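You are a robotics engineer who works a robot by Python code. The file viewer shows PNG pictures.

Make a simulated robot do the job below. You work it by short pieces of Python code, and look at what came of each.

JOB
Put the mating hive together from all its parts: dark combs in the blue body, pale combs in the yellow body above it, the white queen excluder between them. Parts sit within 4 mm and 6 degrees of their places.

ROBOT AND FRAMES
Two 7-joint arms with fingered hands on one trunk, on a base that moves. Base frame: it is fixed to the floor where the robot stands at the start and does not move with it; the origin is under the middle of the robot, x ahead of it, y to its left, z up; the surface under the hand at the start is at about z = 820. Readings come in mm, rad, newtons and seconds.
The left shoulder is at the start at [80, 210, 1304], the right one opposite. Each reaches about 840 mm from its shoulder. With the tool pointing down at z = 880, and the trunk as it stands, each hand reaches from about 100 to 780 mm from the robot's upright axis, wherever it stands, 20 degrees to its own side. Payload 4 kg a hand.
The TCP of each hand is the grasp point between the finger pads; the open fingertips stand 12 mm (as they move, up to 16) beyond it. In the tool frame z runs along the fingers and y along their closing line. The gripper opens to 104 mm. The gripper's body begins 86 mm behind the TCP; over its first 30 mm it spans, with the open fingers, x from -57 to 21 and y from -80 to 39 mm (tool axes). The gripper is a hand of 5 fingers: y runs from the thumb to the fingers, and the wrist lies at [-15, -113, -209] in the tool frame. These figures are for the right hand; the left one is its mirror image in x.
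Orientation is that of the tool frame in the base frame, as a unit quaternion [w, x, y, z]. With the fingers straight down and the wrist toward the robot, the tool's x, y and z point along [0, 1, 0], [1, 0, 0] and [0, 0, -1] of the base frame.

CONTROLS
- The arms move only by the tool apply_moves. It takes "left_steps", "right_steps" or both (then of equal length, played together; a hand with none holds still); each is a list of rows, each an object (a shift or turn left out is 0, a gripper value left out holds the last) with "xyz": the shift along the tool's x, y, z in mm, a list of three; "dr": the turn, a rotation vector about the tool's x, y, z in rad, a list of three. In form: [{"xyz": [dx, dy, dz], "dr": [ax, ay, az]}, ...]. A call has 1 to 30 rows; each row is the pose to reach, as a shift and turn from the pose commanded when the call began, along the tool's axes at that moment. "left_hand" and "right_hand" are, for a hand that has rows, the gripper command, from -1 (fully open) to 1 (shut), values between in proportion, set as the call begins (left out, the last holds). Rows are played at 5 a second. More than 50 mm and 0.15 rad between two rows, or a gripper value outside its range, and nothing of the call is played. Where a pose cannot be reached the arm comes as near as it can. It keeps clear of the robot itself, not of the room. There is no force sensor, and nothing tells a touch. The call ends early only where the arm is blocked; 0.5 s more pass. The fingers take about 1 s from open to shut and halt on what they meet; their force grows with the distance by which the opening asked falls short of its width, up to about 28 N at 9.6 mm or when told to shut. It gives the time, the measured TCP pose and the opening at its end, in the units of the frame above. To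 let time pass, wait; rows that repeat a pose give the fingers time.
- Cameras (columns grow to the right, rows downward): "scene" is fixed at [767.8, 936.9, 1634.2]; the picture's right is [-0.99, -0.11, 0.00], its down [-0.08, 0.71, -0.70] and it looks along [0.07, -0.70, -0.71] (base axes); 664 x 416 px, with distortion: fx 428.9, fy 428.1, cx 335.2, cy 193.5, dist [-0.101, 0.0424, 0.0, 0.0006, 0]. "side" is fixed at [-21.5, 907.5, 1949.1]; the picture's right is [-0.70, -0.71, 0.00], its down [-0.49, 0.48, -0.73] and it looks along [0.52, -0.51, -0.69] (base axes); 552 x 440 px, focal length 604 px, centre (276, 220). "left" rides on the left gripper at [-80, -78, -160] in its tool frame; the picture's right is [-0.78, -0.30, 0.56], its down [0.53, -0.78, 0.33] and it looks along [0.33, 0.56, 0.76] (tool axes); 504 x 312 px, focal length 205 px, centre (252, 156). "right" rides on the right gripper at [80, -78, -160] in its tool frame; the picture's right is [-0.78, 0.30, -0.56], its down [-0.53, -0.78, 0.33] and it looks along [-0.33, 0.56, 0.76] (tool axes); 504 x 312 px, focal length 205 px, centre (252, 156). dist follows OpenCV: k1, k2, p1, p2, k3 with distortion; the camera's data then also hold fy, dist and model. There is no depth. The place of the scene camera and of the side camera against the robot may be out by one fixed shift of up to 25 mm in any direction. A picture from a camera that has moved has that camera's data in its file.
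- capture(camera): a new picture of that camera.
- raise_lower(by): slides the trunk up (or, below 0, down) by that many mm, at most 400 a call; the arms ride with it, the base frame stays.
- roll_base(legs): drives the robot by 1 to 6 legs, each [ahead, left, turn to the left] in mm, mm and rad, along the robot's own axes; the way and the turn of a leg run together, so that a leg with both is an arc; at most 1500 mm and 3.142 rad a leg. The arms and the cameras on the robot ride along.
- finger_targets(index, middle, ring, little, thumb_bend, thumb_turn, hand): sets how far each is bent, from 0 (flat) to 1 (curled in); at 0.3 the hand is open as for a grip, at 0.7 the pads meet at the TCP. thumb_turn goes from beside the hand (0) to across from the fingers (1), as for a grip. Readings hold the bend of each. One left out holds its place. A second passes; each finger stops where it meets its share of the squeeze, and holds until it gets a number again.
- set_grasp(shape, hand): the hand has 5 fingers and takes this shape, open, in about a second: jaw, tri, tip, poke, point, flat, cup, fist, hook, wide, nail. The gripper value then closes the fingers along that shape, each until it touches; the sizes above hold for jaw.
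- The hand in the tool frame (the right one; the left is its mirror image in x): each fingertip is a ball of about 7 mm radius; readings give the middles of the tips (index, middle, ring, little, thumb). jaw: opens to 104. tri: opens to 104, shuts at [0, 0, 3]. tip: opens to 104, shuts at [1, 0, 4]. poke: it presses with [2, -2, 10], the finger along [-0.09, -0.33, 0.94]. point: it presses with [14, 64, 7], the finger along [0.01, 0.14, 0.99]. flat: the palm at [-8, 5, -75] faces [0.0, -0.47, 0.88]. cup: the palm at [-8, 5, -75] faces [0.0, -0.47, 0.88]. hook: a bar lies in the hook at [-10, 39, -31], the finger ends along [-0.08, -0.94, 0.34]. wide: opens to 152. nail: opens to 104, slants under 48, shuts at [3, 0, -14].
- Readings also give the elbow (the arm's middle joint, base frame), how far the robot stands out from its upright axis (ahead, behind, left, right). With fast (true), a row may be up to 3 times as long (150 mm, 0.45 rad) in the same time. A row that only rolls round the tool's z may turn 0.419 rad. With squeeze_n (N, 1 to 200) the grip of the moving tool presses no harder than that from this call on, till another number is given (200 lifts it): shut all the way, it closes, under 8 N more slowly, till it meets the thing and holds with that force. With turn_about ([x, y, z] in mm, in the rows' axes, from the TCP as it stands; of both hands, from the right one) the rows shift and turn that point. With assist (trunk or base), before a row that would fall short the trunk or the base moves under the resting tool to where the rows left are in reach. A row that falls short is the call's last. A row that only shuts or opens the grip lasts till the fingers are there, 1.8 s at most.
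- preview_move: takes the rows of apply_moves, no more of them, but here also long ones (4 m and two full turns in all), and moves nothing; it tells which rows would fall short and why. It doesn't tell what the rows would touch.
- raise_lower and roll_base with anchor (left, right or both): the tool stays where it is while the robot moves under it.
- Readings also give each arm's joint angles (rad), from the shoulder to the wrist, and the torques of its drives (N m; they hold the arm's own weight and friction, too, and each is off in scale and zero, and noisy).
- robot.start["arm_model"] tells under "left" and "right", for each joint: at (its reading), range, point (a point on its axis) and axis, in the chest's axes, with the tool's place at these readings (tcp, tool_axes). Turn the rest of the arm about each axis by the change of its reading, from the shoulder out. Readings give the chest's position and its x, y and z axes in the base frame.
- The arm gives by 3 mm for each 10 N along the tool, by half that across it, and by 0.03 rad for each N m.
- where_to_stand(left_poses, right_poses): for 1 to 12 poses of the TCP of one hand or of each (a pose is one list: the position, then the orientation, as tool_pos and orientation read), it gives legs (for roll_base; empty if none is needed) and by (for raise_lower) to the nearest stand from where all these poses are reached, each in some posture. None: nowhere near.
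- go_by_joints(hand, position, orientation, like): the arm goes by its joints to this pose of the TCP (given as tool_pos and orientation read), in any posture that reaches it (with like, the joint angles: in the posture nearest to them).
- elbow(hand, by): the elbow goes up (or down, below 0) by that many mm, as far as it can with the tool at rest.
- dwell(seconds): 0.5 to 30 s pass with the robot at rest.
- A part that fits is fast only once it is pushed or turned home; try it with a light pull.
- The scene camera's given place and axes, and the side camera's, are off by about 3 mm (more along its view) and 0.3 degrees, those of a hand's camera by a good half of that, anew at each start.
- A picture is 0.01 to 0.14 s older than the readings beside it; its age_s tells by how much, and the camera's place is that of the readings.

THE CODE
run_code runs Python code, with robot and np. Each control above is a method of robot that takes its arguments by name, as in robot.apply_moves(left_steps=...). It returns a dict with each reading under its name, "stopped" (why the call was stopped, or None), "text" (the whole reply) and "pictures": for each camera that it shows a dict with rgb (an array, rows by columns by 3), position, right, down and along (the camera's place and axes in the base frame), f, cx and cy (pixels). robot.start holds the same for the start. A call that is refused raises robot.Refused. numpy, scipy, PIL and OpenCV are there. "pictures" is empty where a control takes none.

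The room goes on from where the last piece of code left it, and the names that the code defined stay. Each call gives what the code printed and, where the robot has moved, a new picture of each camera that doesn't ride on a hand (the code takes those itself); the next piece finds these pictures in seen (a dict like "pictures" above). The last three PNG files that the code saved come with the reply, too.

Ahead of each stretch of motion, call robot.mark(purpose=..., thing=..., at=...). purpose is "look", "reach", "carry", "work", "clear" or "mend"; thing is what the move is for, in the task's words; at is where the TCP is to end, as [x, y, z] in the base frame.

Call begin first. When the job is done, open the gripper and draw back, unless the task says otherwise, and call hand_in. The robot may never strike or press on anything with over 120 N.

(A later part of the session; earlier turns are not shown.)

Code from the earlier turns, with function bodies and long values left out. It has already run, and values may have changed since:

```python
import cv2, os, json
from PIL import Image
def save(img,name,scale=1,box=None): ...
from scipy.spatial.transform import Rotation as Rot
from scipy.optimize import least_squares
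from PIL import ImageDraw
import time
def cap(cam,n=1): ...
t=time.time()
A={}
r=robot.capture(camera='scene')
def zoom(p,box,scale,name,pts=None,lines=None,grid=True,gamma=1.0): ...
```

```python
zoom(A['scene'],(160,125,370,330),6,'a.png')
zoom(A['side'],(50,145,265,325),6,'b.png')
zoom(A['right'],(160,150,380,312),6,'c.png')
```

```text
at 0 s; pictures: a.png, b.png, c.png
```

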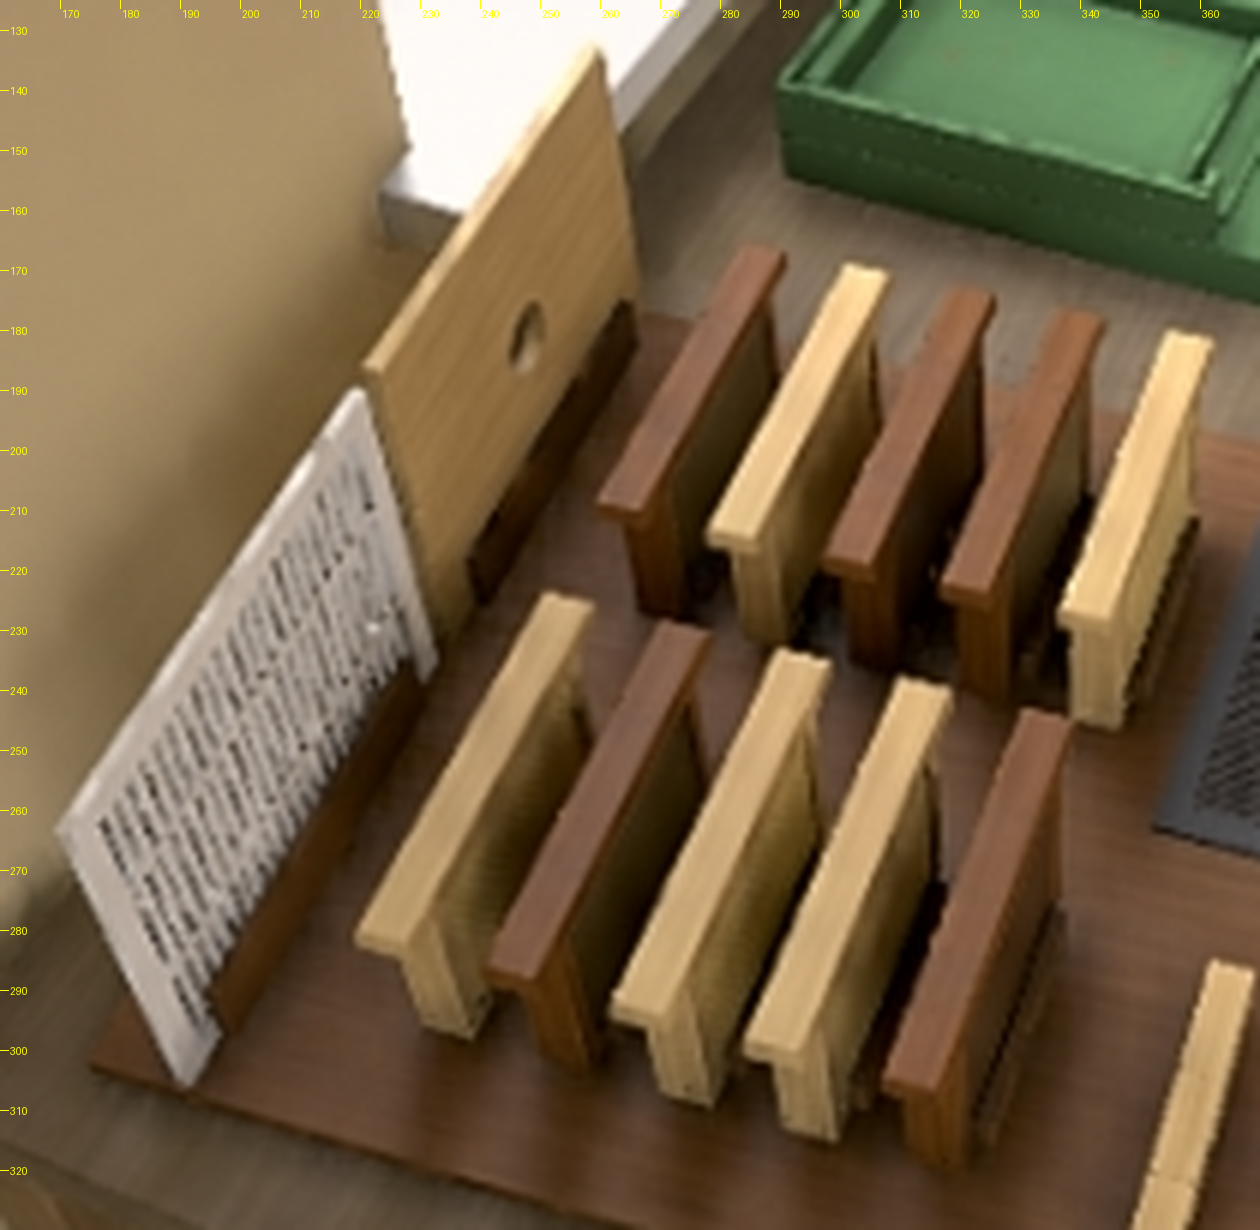

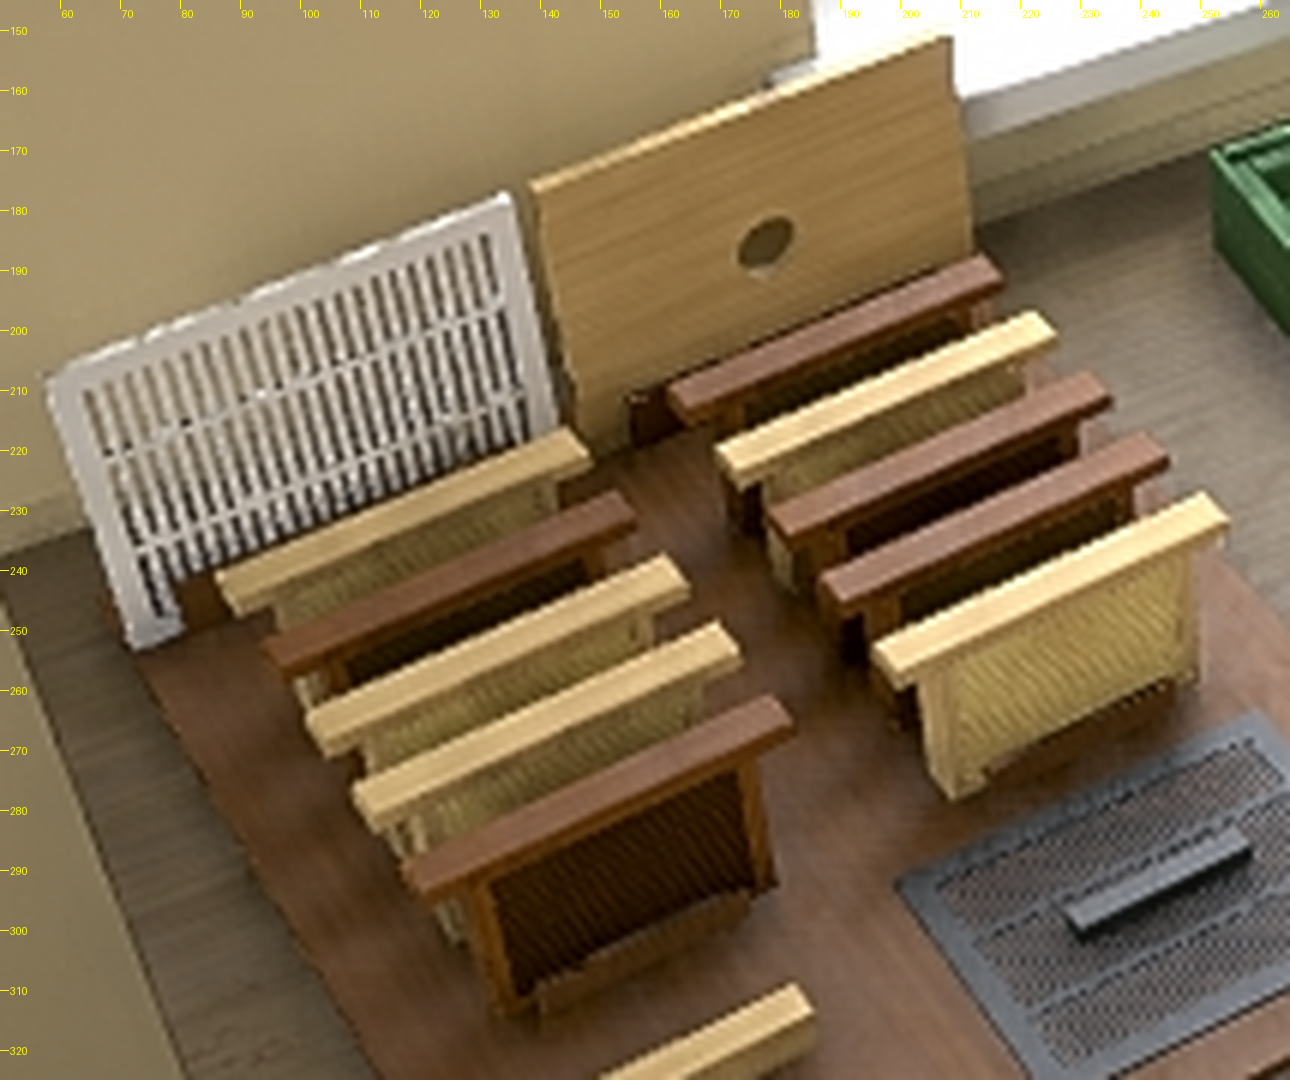

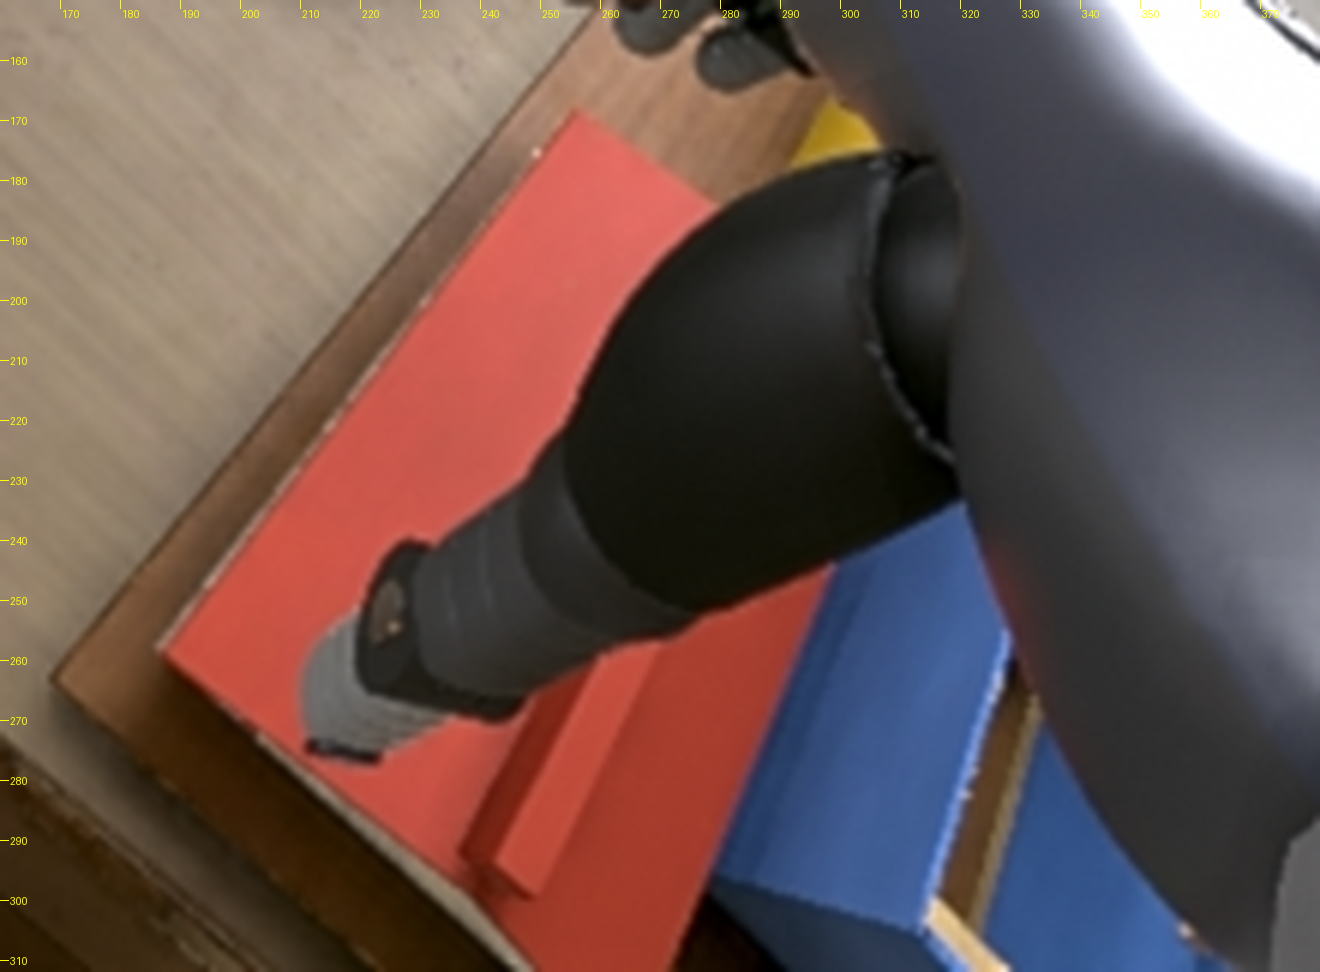

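```python
def camR(p): 
    M=np.array([p['right'],p['down'],p['along']],float)
    U,_,V=np.linalg.svd(M); return U@V
def proj(p,X):
    X=np.atleast_2d(np.asarray(X,float))
    c=(X-p['position'])@camR(p).T
    x=c[:,0]/c[:,2]; y=c[:,1]/c[:,2]
    if 'dist' in p:
        k1,k2,p1,p2,k3=p['dist']; r2=x*x+y*y; k=1+k1*r2+k2*r2*r2+k3*r2**3
        x,y=x*k+2*p1*x*y+p2*(r2+2*x*x), y*k+p1*(r2+2*y*y)+2*p2*x*y
    return np.c_[p['f']*x+p['cx'],p.get('fy',p['f'])*y+p['cy']]
def ray(p,uv):
    x=(uv[0]-p['cx'])/p['f']; y=(uv[1]-p['cy'])/p.get('fy',p['f'])
    if 'dist' in p:
        k1,k2,p1,p2,k3=p['dist']; x0,y0=x,y
        for i in range(20):
            r2=x*x+y*y; k=1+k1*r2+k2*r2*r2+k3*r2**3
            x,y=(x0-2*p1*x*y-p2*(r2+2*x*x))/k,(y0-p1*(r2+2*y*y)-2*p2*x*y)/k
    d=camR(p).T@np.array([x,y,1.]); return d/np.linalg.norm(d)
def onz(p,uv,z):
    d=ray(p,uv); return p['position']+d*(z-p['position'][2])/d[2]
def tri(obs):
    M=np.zeros((3,3)); b=np.zeros(3)
    for p,uv in obs:
        d=ray(p,uv); Q=np.eye(3)-np.outer(d,d); M+=Q; b+=Q@p['position']
    return np.linalg.solve(M,b)
def adj(p,v):
    q=dict(p); q['position']=np.array(p['position'])+v[:3]
    Rr=Rot.from_rotvec(v[3:6]).as_matrix(); M=camR(p)
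    q['right'],q['down'],q['along']=[Rr@m for m in M]; return q
O={
'G_tFL':dict(scene=(289.5,138.8),side=(251.6,170.0),right=(236.6,46.6)),
'G_tFR':dict(scene=(312.8,107.2),side=(303.2,152.3),right=(273.6,91.5)),
'G_tNR':dict(scene=(380.0,123.2),side=(343.0,195.0),right=(234.8,128.3)),
'G_tNL':dict(scene=(361.6,157.8),side=(289.8,215.7),right=(185.0,72.2),left=(319.4,19.5)),
'G_bdNL':dict(scene=(373.2,169.0),side=(295.8,231.5),right=(170.4,85.8),left=(326.2,39.2)),
'G_bdNR':dict(scene=(390.2,133.7),side=(349.5,210.3),right=(221.2,140.3)),
'G_bNL':dict(scene=(372.7,176.3),side=(295.8,239.3),right=(167.8,92.6),left=(329.6,47.2)),
'G_bNR':dict(side=(348.3,218.3),right=(216.6,144.8),left=(406.6,4.6)),
'G_bFL':dict(scene=(290.6,154.3),side=(252.2,186.0)),
'M_FR':dict(scene=(371.0,209.0),side=(259.4,263.0),right=(111.2,51.2),left=(284.4,79.2)),
'M_NR':dict(scene=(422.4,221.3),side=(288.9,297.3),right=(45.7,76.8),left=(295.8,117.4)),
'M_FL':dict(scene=(351.9,262.2),side=(199.0,292.1),left=(235.0,108.2)),
'M_NL':dict(scene=(409.2,277.5),side=(225.6,329.4)),
'T_NR':dict(scene=(433.8,212.5),side=(308.9,297.3),right=(54.7,103.0),left=(315.8,117.6)),
'T_NL':dict(scene=(404.1,368.8),side=(149.6,384.0)),
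'U_FL':dict(scene=(325.1,104.9),side=(329.2,157.0)),
'U_NL':dict(scene=(479.7,141.1),right=(168.7,263.2)),
'R_eFL':dict(scene=(398.4,109.4),side=(380.8,192.2),right=(256.2,168.0)),
'R_eNL':dict(scene=(477.1,127.4),right=(186.2,258.5)),
'R_rNL':dict(scene=(484.3,94.7),side=(471.3,218.0),right=(242.2,294.3)),
'R_rNR':dict(scene=(485.1,92.6),side=(475.8,215.5),right=(249,299.7)),
'R_rFL':dict(scene=(410,79.3),side=(412.2,167.2)),
'R_rFR':dict(scene=(411.4,76.7),side=(417.3,164.8)),
'Y_tFL':dict(scene=(346.6,56.7),side=(371.2,117.5)),
'Y_tFR':dict(scene=(367,30.4),side=(428.7,97.8)),
'Y_bFL':dict(scene=(346,85.7),side=(368.3,148.3)),
'Y_bNL':dict(scene=(393.7,95.4),side=(402,177.3)),
'B_tNL':dict(side=(493,181),right=(313.7,305)),
'E_tL':dict(scene=(169.2,263.2),side=(57.3,208.8),left=(156,53.2)),
'E_tR':dict(scene=(219.8,189.7),side=(134.7,176.7),left=(194.4,15)),
'C_tLn':dict(scene=(223.3,186.7),side=(139.8,177.2)),
'C_tRn':dict(scene=(260.7,132.8),side=(208.7,151.2)),
'C_hole':dict(scene=(247.7,181.3),side=(177.5,186.2),left=(236.6,13.8)),
'K5_tNL':dict(scene=(345.3,227.8),side=(198.8,256.7),left=(223.3,80.7)),
'K5_tNR':dict(scene=(362.3,181.2),side=(255.0,231.3),left=(270.4,48.0),right=(128.8,17.6)),
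'K5_tFR':dict(scene=(354.2,179.8),side=(250.8,226.7),right=(137.2,14.5),left=(267.6,43.6)),
'K5_bNL':dict(scene=(346.5,246.3),side=(208.8,278.5),left=(245.2,96.6)),
'Bar_tFL':dict(scene=(345.0,340.6),side=(129.3,335.9)),
'Bar_tNL':dict(scene=(353.9,342.9),side=(132.3,340.7)),
'Bar_tFR':dict(scene=(361.9,284.8),side=(182.4,308.7)),
'Bar_tNR':dict(scene=(369.5,286.7),side=(185.9,313.3)),
'Bar_bNL':dict(scene=(353.5,347.7),side=(133.7,346.2)),
'Plug_top':dict(scene=(385.0,319.0),side=(170.9,341.4)),
}
names=list(O); cams=['scene','side','left','right']
X0=np.array([tri([(A[c],uv) for c,uv in O[n].items()]) for n in names])
def res(v):
    sh=v[:3]; C={}; r=[sh/15]
    for i,c in enumerate(cams):
        w=v[3+6*i:9+6*i].copy()
        if i<2: r+= [w[:3]/3, w[3:]/0.004]; w[:3]+=sh
        else: r+=[w[:3]/1.2,w[3:]/0.0025]
        C[c]=adj(A[c],w)
    X=v[27:].reshape(-1,3)
    for j,n in enumerate(names):
        for c,uv in O[n].items(): r.append((proj(C[c],X[j])[0]-uv)/0.4)
    res.C=C
    return np.concatenate(r)
s=least_squares(res,np.r_[np.zeros(27),X0.ravel()],loss='soft_l1',x_scale=np.r_[[1]*3,([1]*3+[.001]*3)*4,np.ones(X0.size)])
res(s.x); C=res.C
np.set_printoptions(precision=1,suppress=True,linewidth=150)
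print(s.x[:3]); print(s.x[3:27].reshape(4,6)*[1,1,1,1000,1000,1000])
XX=dict(zip(names,s.x[27:].reshape(-1,3)))
for n in names: print(n,XX[n],{c:np.round(proj(C[c],XX[n])[0]-uv,1).tolist() for c,uv in O[n].items()})
```

```text
[-3.9 16.5  4.2]
[[-2.9  5.3 -0.8  5.   4.2 -3.2]
 [ 2.5 -3.1  1.  -2.2 -2.8  0.2]
 [-0.9  0.3  1.4 -2.8 -1.2  0.8]
 [ 0.9 -0.4 -1.5  0.1 -0.6 -2.4]]
G_tFL [985.   21.6 881.8] {'scene': [-0.2, -0.3], 'side': [0.1, 0.1], 'right': [-0.2, 0.0]}
G_tFR [ 940.9 -142.4  880.5] {'scene': [0.1, -0.2], 'side': [-0.6, 0.3], 'right': [0.2, 0.1]}
G_tNR [732.3 -82.7 878.7] {'scene': [-0.0, 0.1], 'side': [0.2, 0.4], 'right': [0.2, -0.3]}
G_tNL [777.2  80.2 880.8] {'scene': [0.0, -0.4], 'side': [-0.3, -0.2], 'right': [-0.1, 0.2], 'left': [-0.0, 0.2]}
G_bdNL [744.   90.  850.8] {'scene': [-0.1, -0.1], 'side': [-0.0, 0.3], 'right': [-0.2, 0.2], 'left': [-0.1, -0.6]}
G_bdNR [699.1 -72.8 850.5] {'scene': [0.1, -0.1], 'side': [-0.1, 0.3], 'right': [0.2, -0.1]}
G_bNL [743.8  89.4 823. ] {'scene': [-0.2, -0.1], 'side': [-0.0, -0.0], 'right': [-0.4, 0.5], 'left': [-0.2, -0.3]}
G_bNR [701.2 -73.2 819.5] {'side': [-0.4, 0.2], 'right': [-0.1, -0.4], 'left': [0.7, -0.1]}
G_bFL [985.6  21.2 822.6] {'scene': [0.0, 0.1], 'side': [0.0, -0.1]}
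M_FR [742.6 222.4 833.1] {'scene': [0.0, 0.2], 'side': [0.2, 0.0], 'right': [0.1, -0.1], 'left': [-0.0, 0.0]}
M_NR [613.4 249.3 832.6] {'scene': [0.2, -0.0], 'side': [-0.2, 0.0], 'right': [0.0, 0.1], 'left': [-0.0, -0.1]}
M_FL [778.4 389.6 831.8] {'scene': [0.0, 0.1], 'side': [0.0, -0.5], 'left': [0.1, 0.3]}
M_NL [648.9 418.  832.3] {'scene': [0.0, 0.0], 'side': [0.0, -0.0]}
T_NR [582.3 212.2 827.9] {'scene': [0.1, -0.0], 'side': [-0.1, 0.0], 'right': [0.1, -0.2], 'left': [0.2, 0.1]}
T_NL [659.8 622.9 824.7] {'scene': [-0.0, -0.2], 'side': [-0.1, 0.1]}
U_FL [ 915.  -235.3  828.2] {'scene': [-0.0, -0.1], 'side': [-0.0, 0.1]}
U_NL [424.6 -94.5 829.7] {'scene': [0.2, 0.1], 'right': [0.1, -0.1]}
R_eFL [ 676.6 -178.3  867. ] {'scene': [-0.1, -0.0], 'side': [0.1, -0.2], 'right': [-0.2, 0.0]}
R_eNL [ 439.3 -108.4  869.4] {'scene': [0.4, 0.2], 'right': [0.1, -0.1]}
R_rNL [ 419.1 -200.8  926. ] {'scene': [0.0, 0.5], 'side': [-0.1, -0.3], 'right': [0.0, 0.1]}
R_rNR [ 415.5 -215.7  926.3] {'scene': [-0.3, -0.1], 'side': [-0.1, -0.1], 'right': [-0.1, 0.2]}
R_rFL [ 644.8 -265.   924.6] {'scene': [0.1, 0.3], 'side': [0.0, -0.2]}
R_rFR [ 640.2 -282.   925.4] {'scene': [0.0, 0.0], 'side': [0.0, -0.0]}
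Y_tFL [ 854.8 -343.6  949.8] {'scene': [0.0, 0.1], 'side': [0.0, -0.1]}
Y_tFR [ 797.7 -554.8  949.5] {'scene': [-0.0, -0.1], 'side': [-0.0, 0.1]}
Y_bFL [ 854.6 -348.9  835.1] {'scene': [0.1, 0.3], 'side': [0.0, -0.3]}
Y_bNL [ 689.4 -297.7  842.5] {'scene': [-0.1, -0.3], 'side': [-0.0, 0.3]}
B_tNL [ 442.4 -330.4  956.5] {'side': [0.2, -0.3], 'right': [-0.2, -0.1]}
E_tL [1112.   537.6  983.6] {'scene': [0.4, 0.4], 'side': [-0.4, -1.0], 'left': [0.3, -0.3]}
E_tR [1073.2  339.3  986.6] {'scene': [-0.2, -0.6], 'side': [0.1, 0.6], 'left': [-0.1, 0.2]}
C_tLn [1068.8  327.8  983. ] {'scene': [0.0, 0.1], 'side': [0.0, -0.1]}
C_tRn [1029.9  132.7  983.4] {'scene': [0.0, 0.1], 'side': [0.0, -0.2]}
C_hole [1049.5  231.3  907.5] {'scene': [-0.1, 0.3], 'side': [0.5, -0.0], 'left': [-0.2, -0.2]}
K5_tNL [799.2 358.8 915.5] {'scene': [-0.6, -0.1], 'side': [1.6, -0.0], 'left': [-0.3, 0.9]}
K5_tNR [769.5 209.3 916.6] {'scene': [0.1, -0.1], 'side': [0.2, 0.1], 'left': [-0.6, 0.4], 'right': [0.4, -0.0]}
K5_tFR [789.6 206.4 916.9] {'scene': [-0.0, -0.2], 'side': [-0.3, 0.0], 'right': [-0.1, -0.0], 'left': [0.3, -0.0]}
K5_bNL [794.6 344.8 830.2] {'scene': [-0.0, 0.2], 'side': [0.2, -0.0], 'left': [-0.1, -0.2]}
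Bar_tFL [777.1 588.  847.8] {'scene': [0.0, 0.3], 'side': [0.1, -0.3]}
Bar_tNL [759.6 591.9 850.5] {'scene': [0.0, 0.1], 'side': [0.1, -0.1]}
Bar_tFR [752.4 458.4 850. ] {'scene': [-0.0, -0.1], 'side': [-0.0, 0.1]}
Bar_tNR [736.1 461.2 850.1] {'scene': [-0.0, -0.2], 'side': [-0.1, 0.2]}
Bar_bNL [759.7 592.3 829.9] {'scene': [0.0, 0.0], 'side': [0.0, -0.0]}
Plug_top [700.9 531.8 846.1] {'scene': [-0.0, -0.2], 'side': [-0.1, 0.2]}
at 0 s; pictures: none, as the robot has not moved
```

```python
def ortho(p,z,x0,x1,y0,y1,mm=1.0,name=None,grid=50,yaw=0,org=(0,0),gamma=1):
    # picture: up = +x, left = +y (in a frame turned by yaw about org)
    xs=np.arange(x1,x0,-mm); ys=np.arange(y1,y0,-mm)
    Xg,Yg=np.meshgrid(xs,ys,indexing='ij')
    c,s_=np.cos(yaw),np.sin(yaw)
    P=np.c_[org[0]+c*Xg.ravel()-s_*Yg.ravel(),org[1]+s_*Xg.ravel()+c*Yg.ravel(),np.full(Xg.size,z)]
    uv=proj(p,P).reshape(*Xg.shape,2).astype(np.float32)-0.5
    beh=((P-p['position'])@p['along']<=0).reshape(Xg.shape); uv[beh]=-10
    im=cv2.remap(np.asarray(p['rgb'],np.float32),uv[...,0],uv[...,1],cv2.INTER_CUBIC)
    im=Image.fromarray((255*(np.clip(im,0,255)/255)**gamma).astype(np.uint8)); d=ImageDraw.Draw(im,'RGBA')
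    if grid:
        for x in np.arange(np.ceil(x0/grid)*grid,x1,grid):
            d.line([(0,(x1-x)/mm),(im.width,(x1-x)/mm)],fill=(0,255,255,70)); d.text((2,(x1-x)/mm),'%d'%x,fill=(255,255,0))
        for y in np.arange(np.ceil(y0/grid)*grid,y1,grid):
            d.line([((y1-y)/mm,0),((y1-y)/mm,im.height)],fill=(0,255,255,70)); d.text(((y1-y)/mm+2,2),'%d'%y,fill=(255,255,0))
    if name: im.save(name)
    return im
ortho(C['scene'],821,200,1300,-800,800,1.2,'a.png',100)
ortho(C['side'],821,200,1300,-800,800,1.2,'b.png',100)
ortho(C['scene'],0,-400,700,-700,800,1.2,'c.png',100)
```

```text
at 0 s; pictures: a.png, b.png, c.png
```

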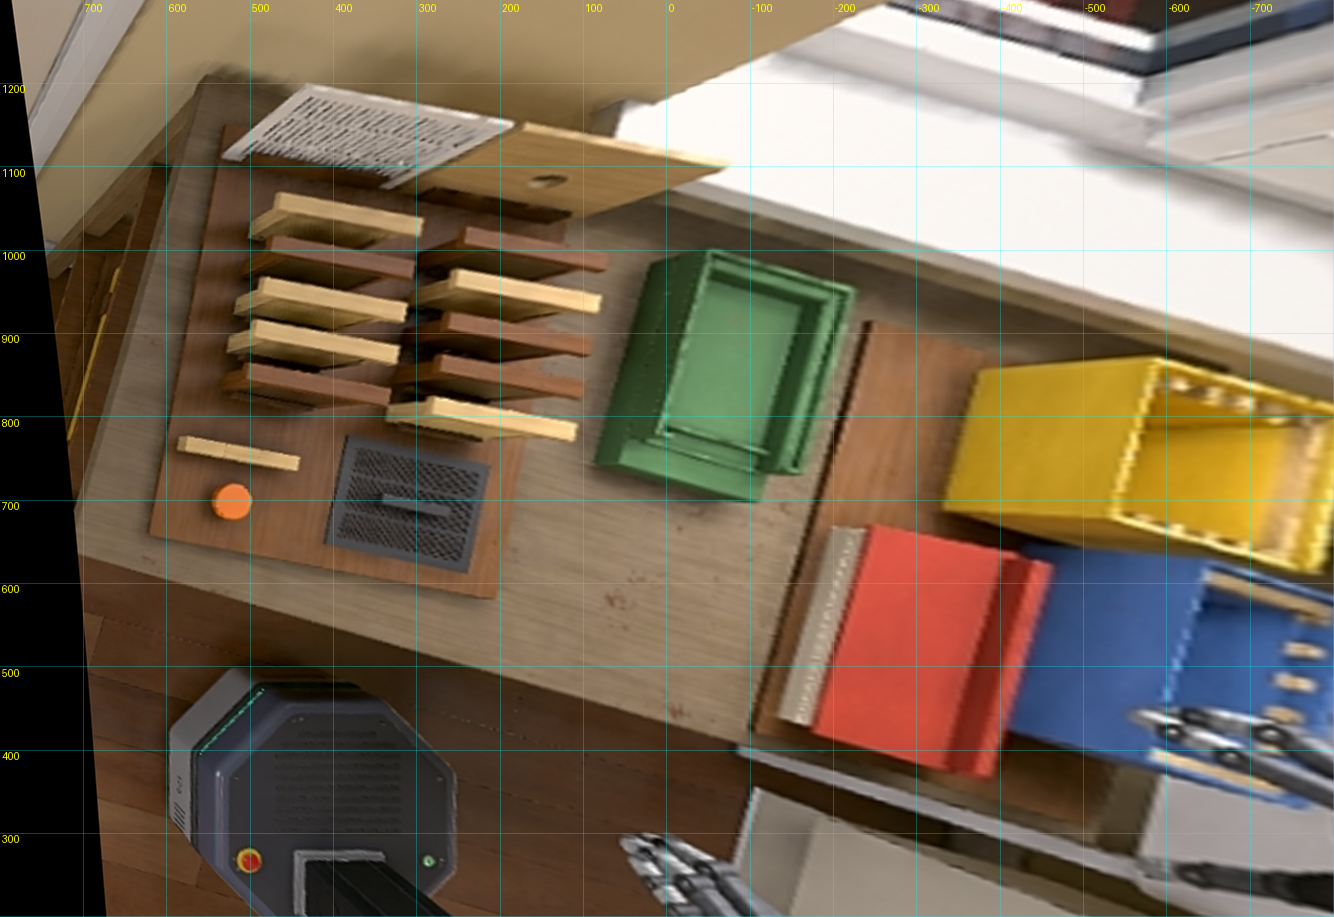

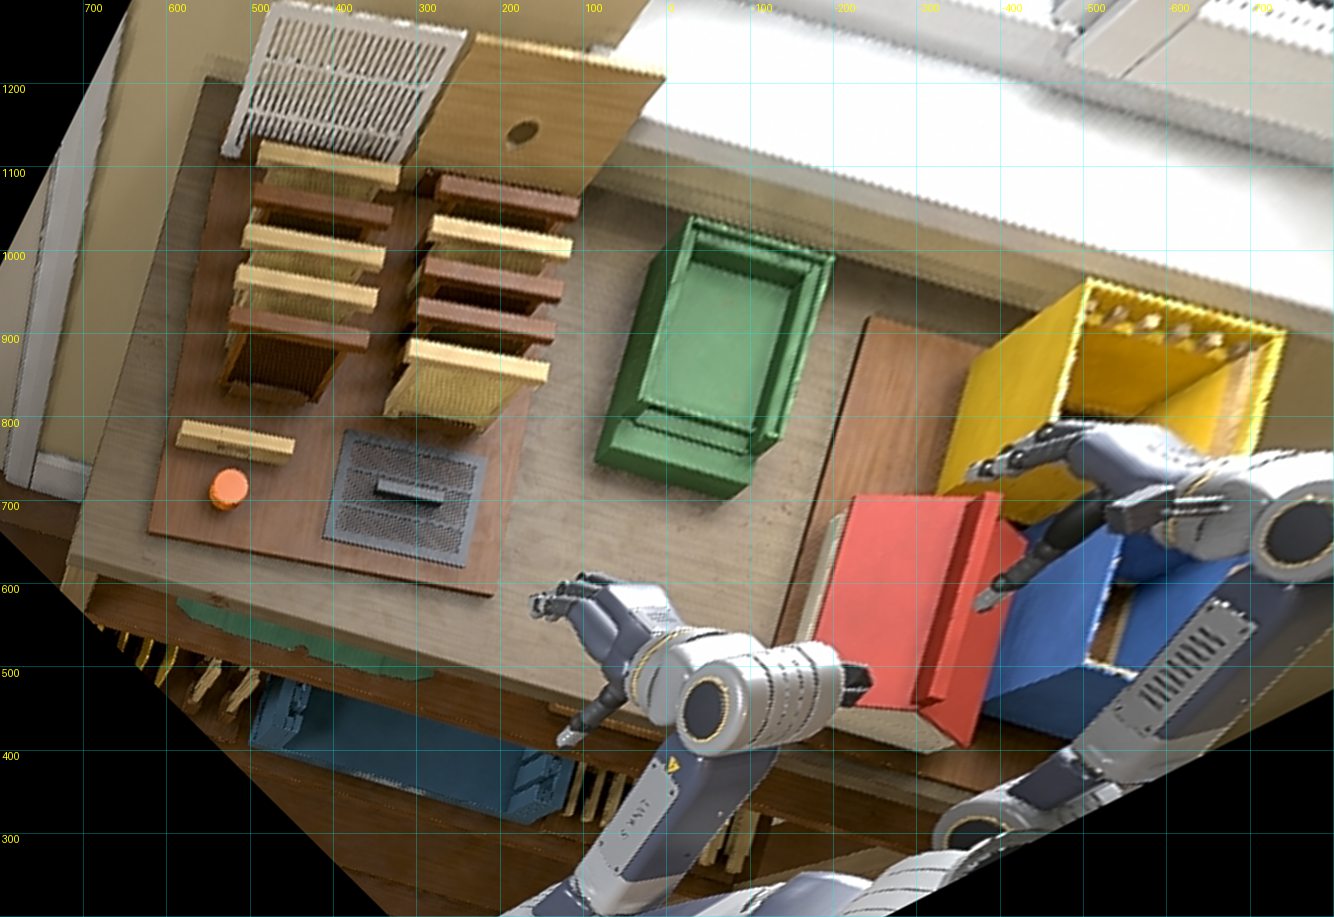

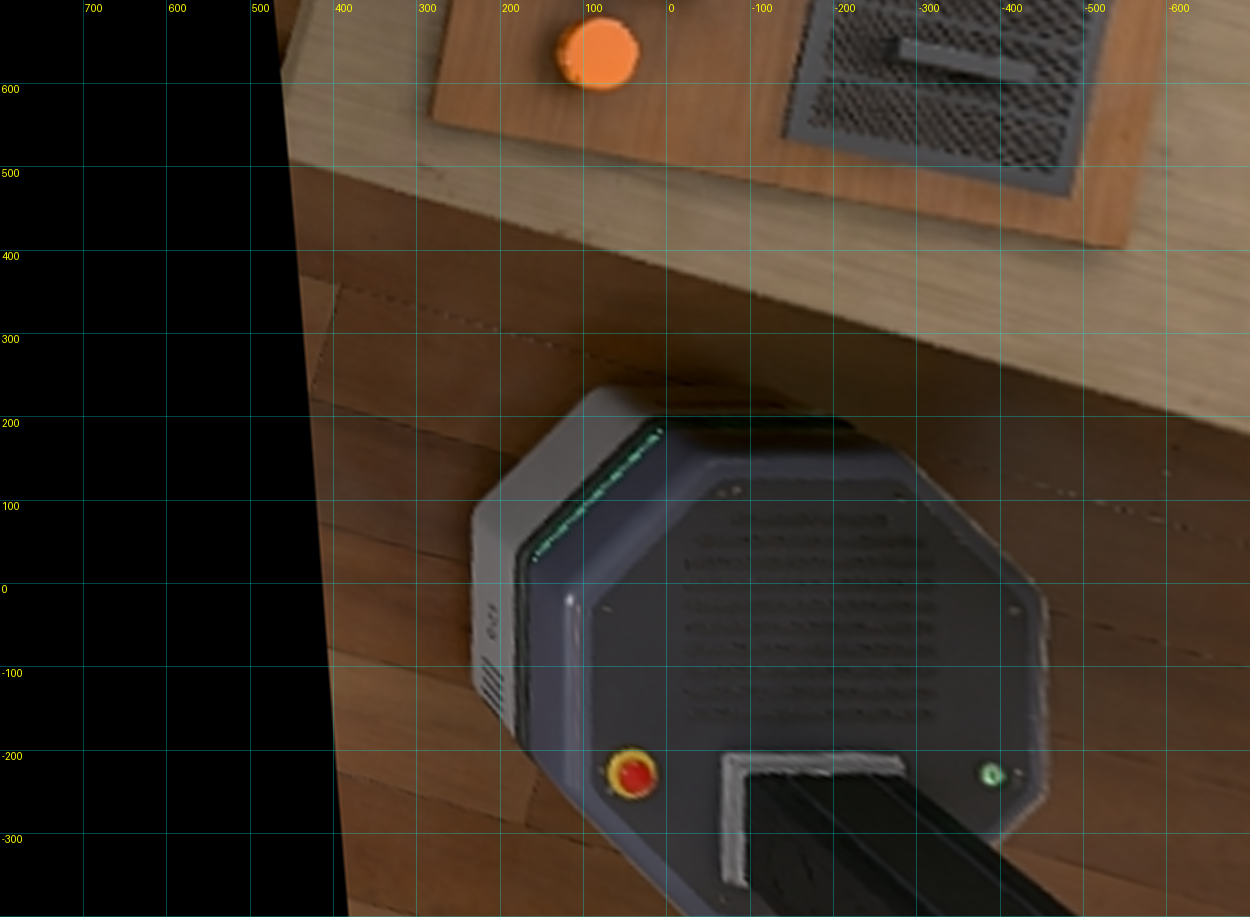

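```python
zoom(A['scene'],(400,0,664,220),5,'a.png')
ortho(C['scene'],0,-700,900,-1900,500,2,'b.png',100)
zoom(A['side'],(0,180,552,440),2.6,'c.png',gamma=0.6)
print('sill corner',tri([(C['scene'],(361.5,21.3)),(C['side'],(442,83))]))
print('sill left top',tri([(C['scene'],(223,157.5)),(C['side'],(177.5,158))]))
```

```text
sill corner [ 825.2 -671.5  936.7]
sill left top [1126.5  170.3  927.2]
at 0 s; pictures: a.png, b.png, c.png
```

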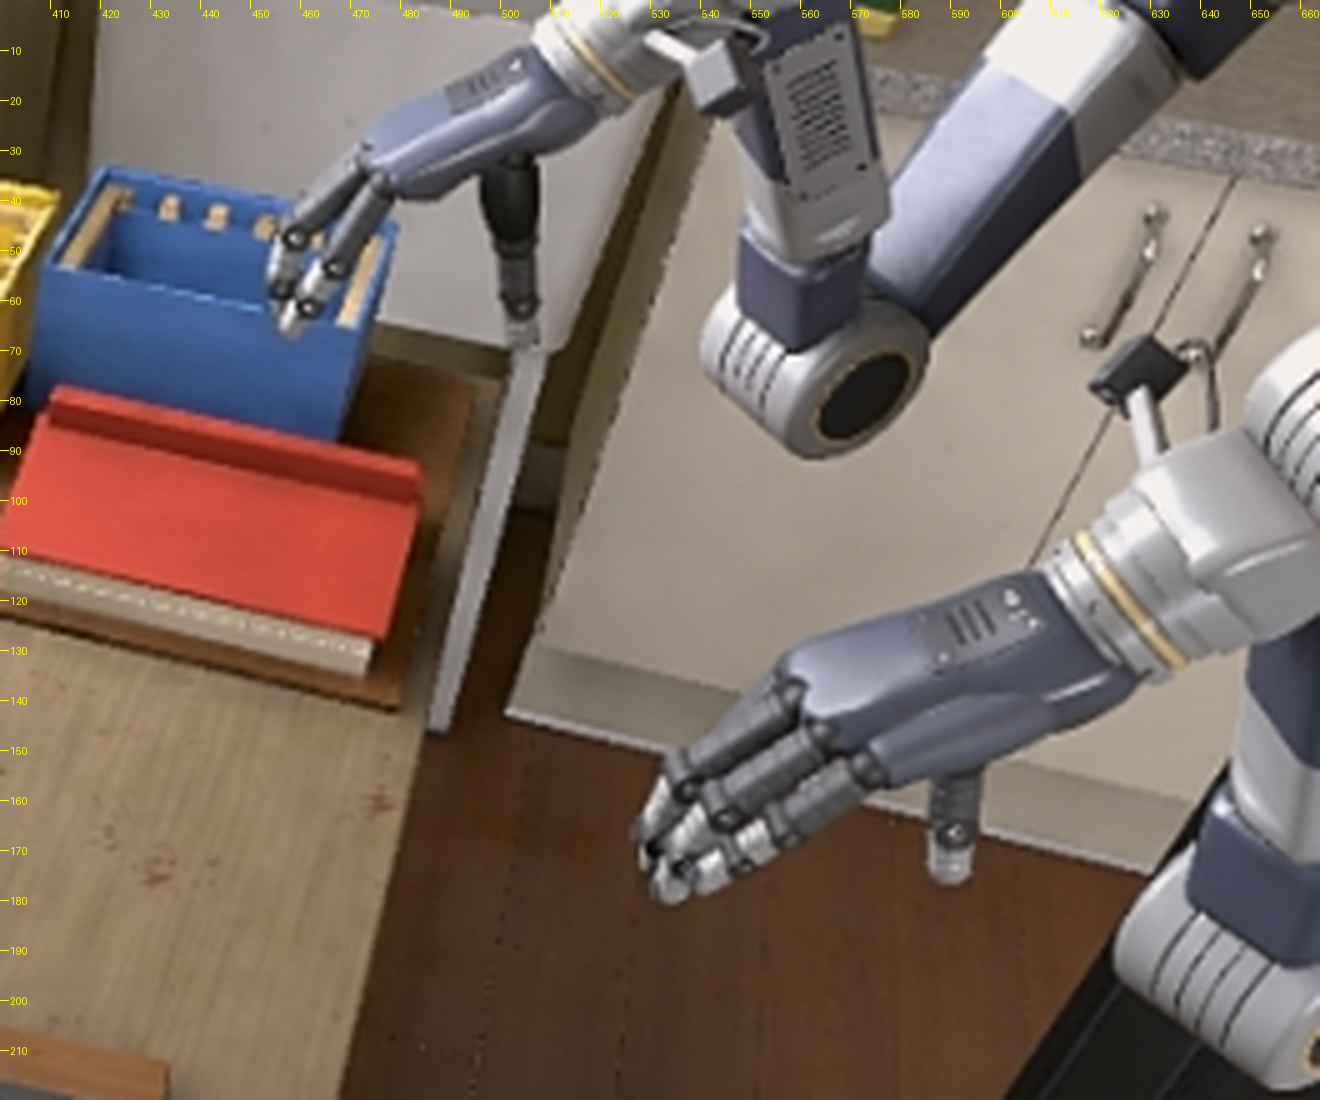

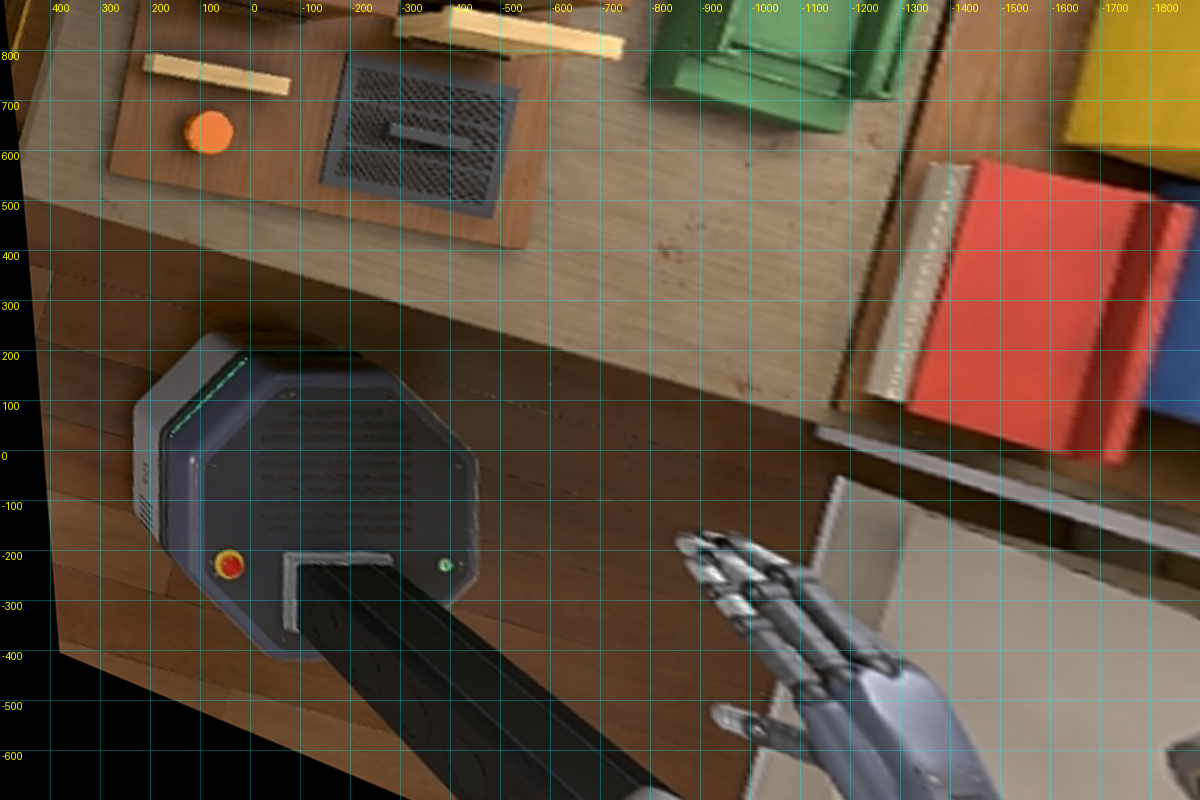

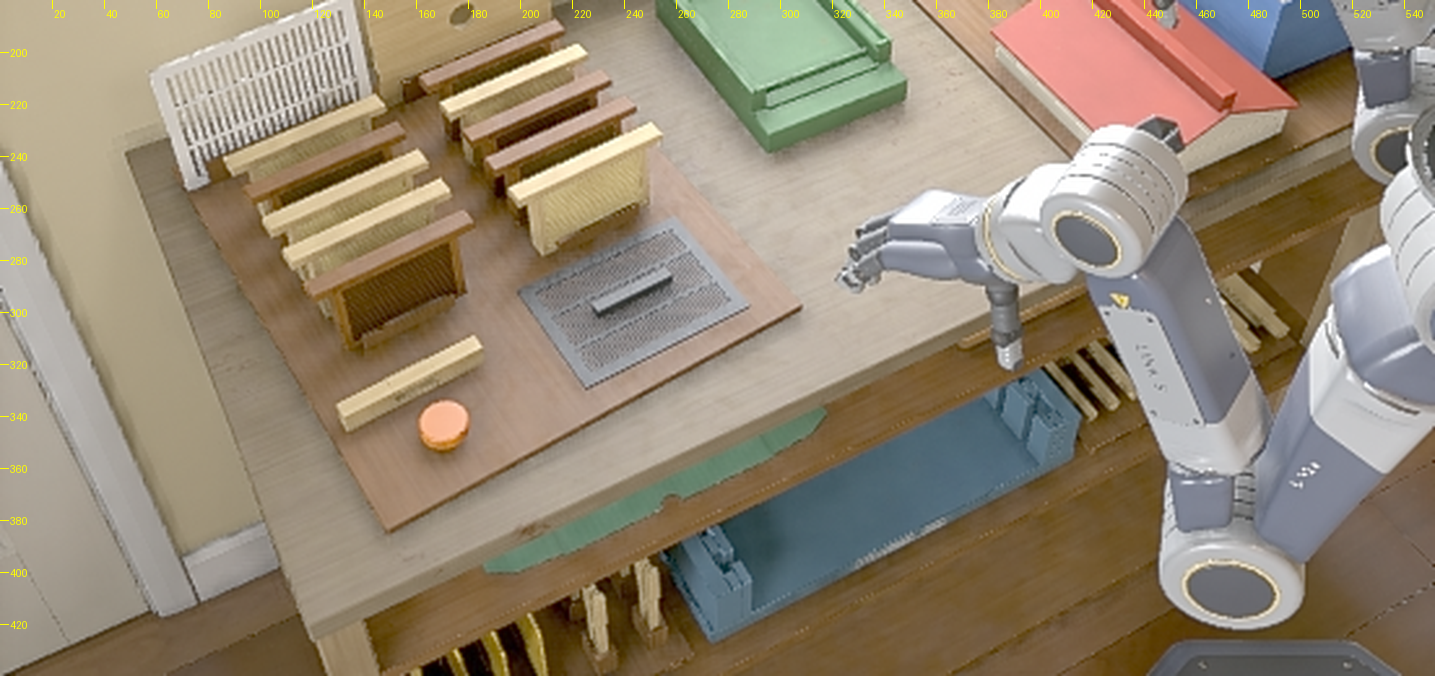

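```python
YAW=np.radians(-15.7)
def Rz(a): return Rot.from_rotvec([0,0,a]).as_matrix()
def Ry(a): return Rot.from_rotvec([0,a,0]).as_matrix()
def Rx(a): return Rot.from_rotvec([a,0,0]).as_matrix()
RT=Rz(YAW)
def toT(p): return np.asarray(p,float)@RT
def toW(p): return np.asarray(p,float)@RT.T
for n in names: print(n,toT(XX[n]))
print('shelf tray',toT(tri([(C['side'],(274.6,426.2)),(C['left'],(324.8,187.2))])),toT(tri([(C['side'],(413.5,355)),(C['left'],(486,151))])))
print('sill',toT([825.2,-671.5,936.7]),toT([1126.5,170.3,927.2]))
AM=robot.start['arm_model']
def rodr(a,t):
    K=np.array([[0,-a[2],a[1]],[a[2],0,-a[0]],[-a[1],a[0],0]]); return np.eye(3)+np.sin(t)*K+(1-np.cos(t))*K@K
def fk(h,q):
    m=AM[h]; R=np.eye(3); t=np.zeros(3); pts=[]; axs=[]
    for i in range(7):
        a=np.array(m['axis'][i]); a=a/np.linalg.norm(a); p=np.array(m['point'][i])
        pts.append(R@p+t); axs.append(R@a)
        Ri=rodr(a,q[i]-m['at'][i]); t=R@(p-Ri@p)+t; R=R@Ri
    return R@np.array(m['tcp'])+t, R@np.array(m['tool_axes']).T, np.array(pts), np.array(axs)
for h in AM:
    p,R,pts,axs=fk(h,np.zeros(7)); print(h,p,'\n',np.round(R,2).tolist(),'\n',pts,'\n',np.round(axs,2).tolist())
```

```text
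G_tFL [942.4 287.3 881.8]
G_tFR [944.3 117.5 880.5]
G_tNR [727.3 118.6 878.7]
G_tNL [726.5 287.6 880.8]
G_bdNL [691.9 288.  850.8]
G_bdNR [692.7 119.1 850.5]
G_bNL [691.8 287.3 823. ]
G_bNR [694.9 119.3 819.5]
G_bFL [943.1 287.1 822.6]
M_FR [654.7 415.  833.1]
M_NR [523.  406.  832.6]
M_FL [644.  585.8 831.8]
M_NL [511.6 578.  832.3]
T_NR [503.2 361.9 827.9]
T_NL [466.6 778.2 824.7]
U_FL [944.5  21.  828.2]
U_NL [434.4  23.9 829.7]
R_eFL [699.6  11.4 867. ]
R_eNL [452.3  14.6 869.4]
R_rNL [457.8 -79.9 926. ]
R_rNR [458.4 -95.2 926.3]
R_rFL [692.5 -80.7 924.6]
R_rFR [692.6 -98.2 925.4]
Y_tFL [915.9 -99.5 949.8]
Y_tFR [ 918.1 -318.3  949.5]
Y_bFL [ 917.2 -104.6  835.1]
Y_bNL [ 744.2 -100.   842.5]
B_tNL [ 515.3 -198.3  956.5]
E_tL [925.1 818.4 983.6]
E_tR [941.3 617.  986.6]
C_tLn [940.2 604.8 983. ]
C_tRn [955.5 406.4 983.4]
C_hole [947.7 506.7 907.5]
K5_tNL [672.3 561.6 915.5]
K5_tNR [684.2 409.7 916.6]
K5_tFR [704.3 412.3 916.9]
K5_bNL [671.7 546.9 830.2]
Bar_tFL [589.  776.4 847.8]
Bar_tNL [571.1 775.4 850.5]
Bar_tFR [600.3 644.9 850. ]
Bar_tNR [583.8 643.2 850.1]
Bar_bNL [571.1 775.7 829.9]
Plug_top [530.9 701.6 846.1]
shelf tray [467.  478.2 373.3] [466.2 -13.9 367.6]
sill [ 976.1 -423.1  936.7] [1038.4  468.8  927.2]
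left [  43.5  194.8 -835.1] 
 [[-0.0, 0.8, -0.6], [1.0, 0.0, 0.0], [0.0, -0.6, -0.8]] 
 [[  77.1  209.1   70.4]
 [  77.2  209.1    0.4]
 [  77.4  209.2  -89.6]
 [  57.8  209.4 -299.7]
 [  78.   209.4 -395.6]
 [  78.4  209.6 -599.6]
 [  78.5  209.6 -669.7]] 
 [[-0.0, -0.0, 1.0], [0.0, -1.0, -0.0], [-0.0, -0.0, 1.0], [0.0, -1.0, -0.0], [-0.0, -0.0, 1.0], [0.0, -1.0, -0.0], [-0.0, -0.0, 1.0]]
right [  43.8 -195.3 -835.2] 
 [[-0.0, 0.8, -0.6], [1.0, 0.0, 0.0], [0.0, -0.6, -0.8]] 
 [[  77.1 -210.9   70.1]
 [  77.3 -210.9    0.1]
 [  77.4 -210.8  -89.8]
 [  57.9 -210.7 -299.9]
 [  78.1 -210.6 -395.8]
 [  78.5 -210.5 -599.8]
 [  78.7 -210.4 -669.9]] 
 [[0.0, 0.0, -1.0], [-0.0, -1.0, -0.0], [0.0, 0.0, -1.0], [0.0, -1.0, -0.0], [0.0, 0.0, -1.0], [0.0, -1.0, -0.0], [0.0, 0.0, -1.0]]
at 0 s; pictures: none, as the robot has not moved
```

```python
from scipy.ndimage import map_coordinates, gaussian_filter
def camT(p):
    q=dict(p)
    for k in ['position','right','down','along']: q[k]=toT(p[k])
    return q
CT={k:camT(v) for k,v in C.items()}
def pose(u,v,z,yaw=0,rx=0,ry=0): return (np.array([u,v,z],float), Rz(np.radians(yaw))@Ry(np.radians(ry))@Rx(np.radians(rx)))
def box(P,x0,x1,y0,y1,z0,z1): return (P[0],P[1],np.array([min(x0,x1),min(y0,y1),min(z0,z1)],float),np.array([max(x0,x1),max(y0,y1),max(z0,z1)],float))
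def bedges(b,which='tbv'):
    o,R,lo,hi=b; E=[]
    c=[(lo[0],lo[1]),(hi[0],lo[1]),(hi[0],hi[1]),(lo[0],hi[1])]
    for i in range(4):
        a,d=c[i],c[(i+1)%4]
        if 't' in which: E.append([(*a,hi[2]),(*d,hi[2])])
        if 'b' in which: E.append([(*a,lo[2]),(*d,lo[2])])
        if 'v' in which: E.append([(*a,lo[2]),(*a,hi[2])])
    return [np.array(e)@R.T+o for e in E]
def seg(P,a,b): return np.array([a,b],float)@P[1].T+P[0]
def visible(cam,X,occ,eps=0.35):
    vis=np.ones(len(X),bool)
    for o,R,lo,hi in occ:
        a=(X-o)@R; c=(cam['position']-o)@R; d=c-a; d[np.abs(d)<1e-9]=1e-9
        t1=(lo+eps-a)/d; t2=(hi-eps-a)/d
        tn=np.minimum(t1,t2).max(1); tf=np.maximum(t1,t2).min(1)
        vis&=~((tn<tf)&(tf>0)&(tn<1))
    return vis
def overlay(cam,segs,occ=(),boxx=None,scale=6,name=None,gamma=1,margin=12,col=(255,0,255)):
    L=[]; allp=[]
    for s_ in segs:
        n=max(2,int(np.linalg.norm(s_[1]-s_[0])/2)); X=np.linspace(s_[0],s_[1],n)
        v=visible(cam,X,occ)&((X-cam['position'])@cam['along']>20); uv=proj(cam,X)
        for i in range(0,n-1):
            if v[i] and v[i+1]: L.append(([uv[i],uv[i+1]],col)); allp.append(uv[i])
    H,W=cam['rgb'].shape[:2]
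    if boxx is None:
        a=np.array(allp); boxx=(int(max(0,a[:,0].min()-margin)),int(max(0,a[:,1].min()-margin)),int(min(W,a[:,0].max()+margin)),int(min(H,a[:,1].max()+margin)))
        scale=min(14,1300/(boxx[2]-boxx[0]),1000/(boxx[3]-boxx[1]))
    return zoom(cam,boxx,scale,name,lines=L,gamma=gamma)
def efit(views,model,p0,free,rng=(2.5,1.5,1.0),prior=None,thr=6,verbose=True,step=1.5):
    p=dict(p0); prior=prior or {}
    for rg in rng:
        segs,occ=model(p); M=[]
        for cam in views:
            img=np.sqrt(np.clip(cam['rgb'],0,255)/255.)*255; H,W=img.shape[:2]
            rows=[]
            for k,s_ in enumerate(segs):
                if ((s_-cam['position'])@cam['along']).min()<20: continue
                e=proj(cam,s_); Lp=np.linalg.norm(e[1]-e[0])
                if Lp<3.5 or Lp>2000: continue
                n=max(1,int((Lp-3)/step)); t=(1.5+(np.arange(n)+.5)*(Lp-3)/n)/Lp
                X=s_[0]+t[:,None]*(s_[1]-s_[0]); uv=proj(cam,X)
                ok=visible(cam,X,occ)&(uv[:,0]>4)&(uv[:,0]<W-4)&(uv[:,1]>4)&(uv[:,1]<H-4)
                if cam.get('mask') is not None:
                    ok&=~cam['mask'][np.clip(uv[:,1].astype(int),0,H-1),np.clip(uv[:,0].astype(int),0,W-1)]
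                if not ok.any(): continue
                t=t[ok]; uv=uv[ok]; d=proj(cam,X[ok]+(s_[1]-s_[0])*1e-3)-uv; d/=np.linalg.norm(d,axis=1)[:,None]; nr=np.c_[-d[:,1],d[:,0]]
                ss=np.arange(-rg-1,rg+1.01,0.125); prof=0
                for o_ in (-1,0,1):
                    Q=uv[:,None,:]+ss[None,:,None]*nr[:,None,:]+o_*d[:,None,:]-0.5
                    prof=prof+np.stack([map_coordinates(cam['rgb'][...,ch],[Q[...,1],Q[...,0]],order=1) for ch in range(3)],-1)/3
                g=np.linalg.norm(prof[:,12:]-prof[:,:-12],axis=2); sc=ss[6:-6]
                for i in range(len(t)):
                    j=np.argmax(g[i]*np.exp(-0.25*(sc/rg)**2)); 
                    while 0<j<len(sc)-1 and max(g[i,j-1],g[i,j+1])>g[i,j]: j+=1 if g[i,j+1]>g[i,j-1] else -1
                    if 0<j<len(sc)-1 and g[i,j]>thr:
                        w=np.clip(g[i,max(0,j-4):j+5]-0.85*g[i,j],0,None); off=(w*sc[max(0,j-4):j+5]).sum()/w.sum()
                        rows.append((k,t[i],*(uv[i]+off*nr[i]),*nr[i],min(1,g[i,j]/30)))
            M.append(np.array(rows).reshape(-1,7))
        def rs(x,sep=False):
            q=dict(p); q.update(zip(free,x)); S=np.array(model(q)[0]); out=[]
            for cam,m in zip(views,M):
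                if len(m)==0: out.append(np.zeros(0)); continue
                k=m[:,0].astype(int); X=S[k,0]+m[:,1:2]*(S[k,1]-S[k,0])
                out.append(((proj(cam,X)-m[:,2:4])*m[:,4:6]).sum(1)*m[:,6]*cam.get('w',1)/0.3)
            if sep: return out
            return np.concatenate(out+[np.array([(q[k]-p0[k])/prior.get(k,10) for k in free])])
        s=least_squares(rs,[p[k] for k in free],loss='cauchy'); p.update(zip(free,s.x))
    if verbose:
        print({k:round(float(p[k]),2) for k in free},[(len(o),round(float(np.median(np.abs(o)))*0.3,2) if len(o) else None) for o in rs(s.x,True)])
    return p
def m_floor(p):
    P=pose(p['u'],p['v'],0,p['yaw']); L,W=p['L']/2,p['W']/2; rt=p['rt']
    base=box(P,-L-p['land'],L,-W,W,p['z0'],p['zb'])
    wl=box(P,-L,L,p['iw']/2,W,p['zb'],p['zs']); wr=box(P,-L,L,-p['iw']/2,-W,p['zb'],p['zs']); wf=box(P,p['xf'],L,-W,W,p['zb'],p['zs'])
    rl=box(P,-L,L,W-rt,W,p['zb'],p['zt']); rr=box(P,-L,L,-W+rt,-W,p['zb'],p['zt']); rf=box(P,L-rt,L,-W,W,p['zb'],p['zt'])
    zt,zs,zb,z0=p['zt'],p['zs'],p['zb'],p['z0']; I=p['iw']/2; xf=p['xf']; N=-L-p['land']
    S=[seg(P,*e) for e in [((-L,W,zt),(L,W,zt)),((-L,-W,zt),(L,-W,zt)),((L,-W,zt),(L,W,zt)),((L,W,z0),(L,W,zt)),((N,W,z0),(L,W,z0)),((N,-W,z0),(N,W,z0)),((N,-W,zb),(N,W,zb)),((N,W,zb),(-L,W,zb)),((N,-W,zb),(-L,-W,zb)),((N,W,z0),(N,W,zb)),((N,-W,z0),(N,-W,zb)),((-L,-W,zb),(-L,-W,zt)),((-L,W,zb),(-L,W,zt)),
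       ((-L+20,I,zs),(xf,I,zs)),((-L+20,-I,zs),(xf,-I,zs)),((xf,I,zs),(xf,-I,zs)),((-L+30,I,zb),(xf,I,zb)),((-L+30,-I,zb),(xf,-I,zb)),((xf,I,zb),(xf,-I,zb))]]
    return S,[base,wl,wr,wf,rl,rr,rf]
pF=dict(u=835,v=202.8,yaw=0,L=216.5,W=169.5,land=35,z0=821,zb=850.5,zs=874,zt=880.5,rt=4,iw=137,xf=92)
V3=[CT['scene'],CT['side'],CT['right']]
pF=efit(V3,m_floor,pF,['u','v','yaw','L','W','land','z0','zb','zs','zt','iw','xf'])
for c,n in zip(V3,'abc'): overlay(c,*m_floor(pF),name=n+'.png')
```

```text
{'u': 835.0, 'v': 202.43, 'yaw': -0.23, 'L': 218.27, 'W': 166.69, 'land': 32.46, 'z0': 819.3, 'zb': 849.48, 'zs': 870.41, 'zt': 875.22, 'iw': 135.69, 'xf': 92.66} [(333, 0.14), (379, 0.17), (342, 0.15)]
at 0 s; pictures: a.png, b.png, c.png
```

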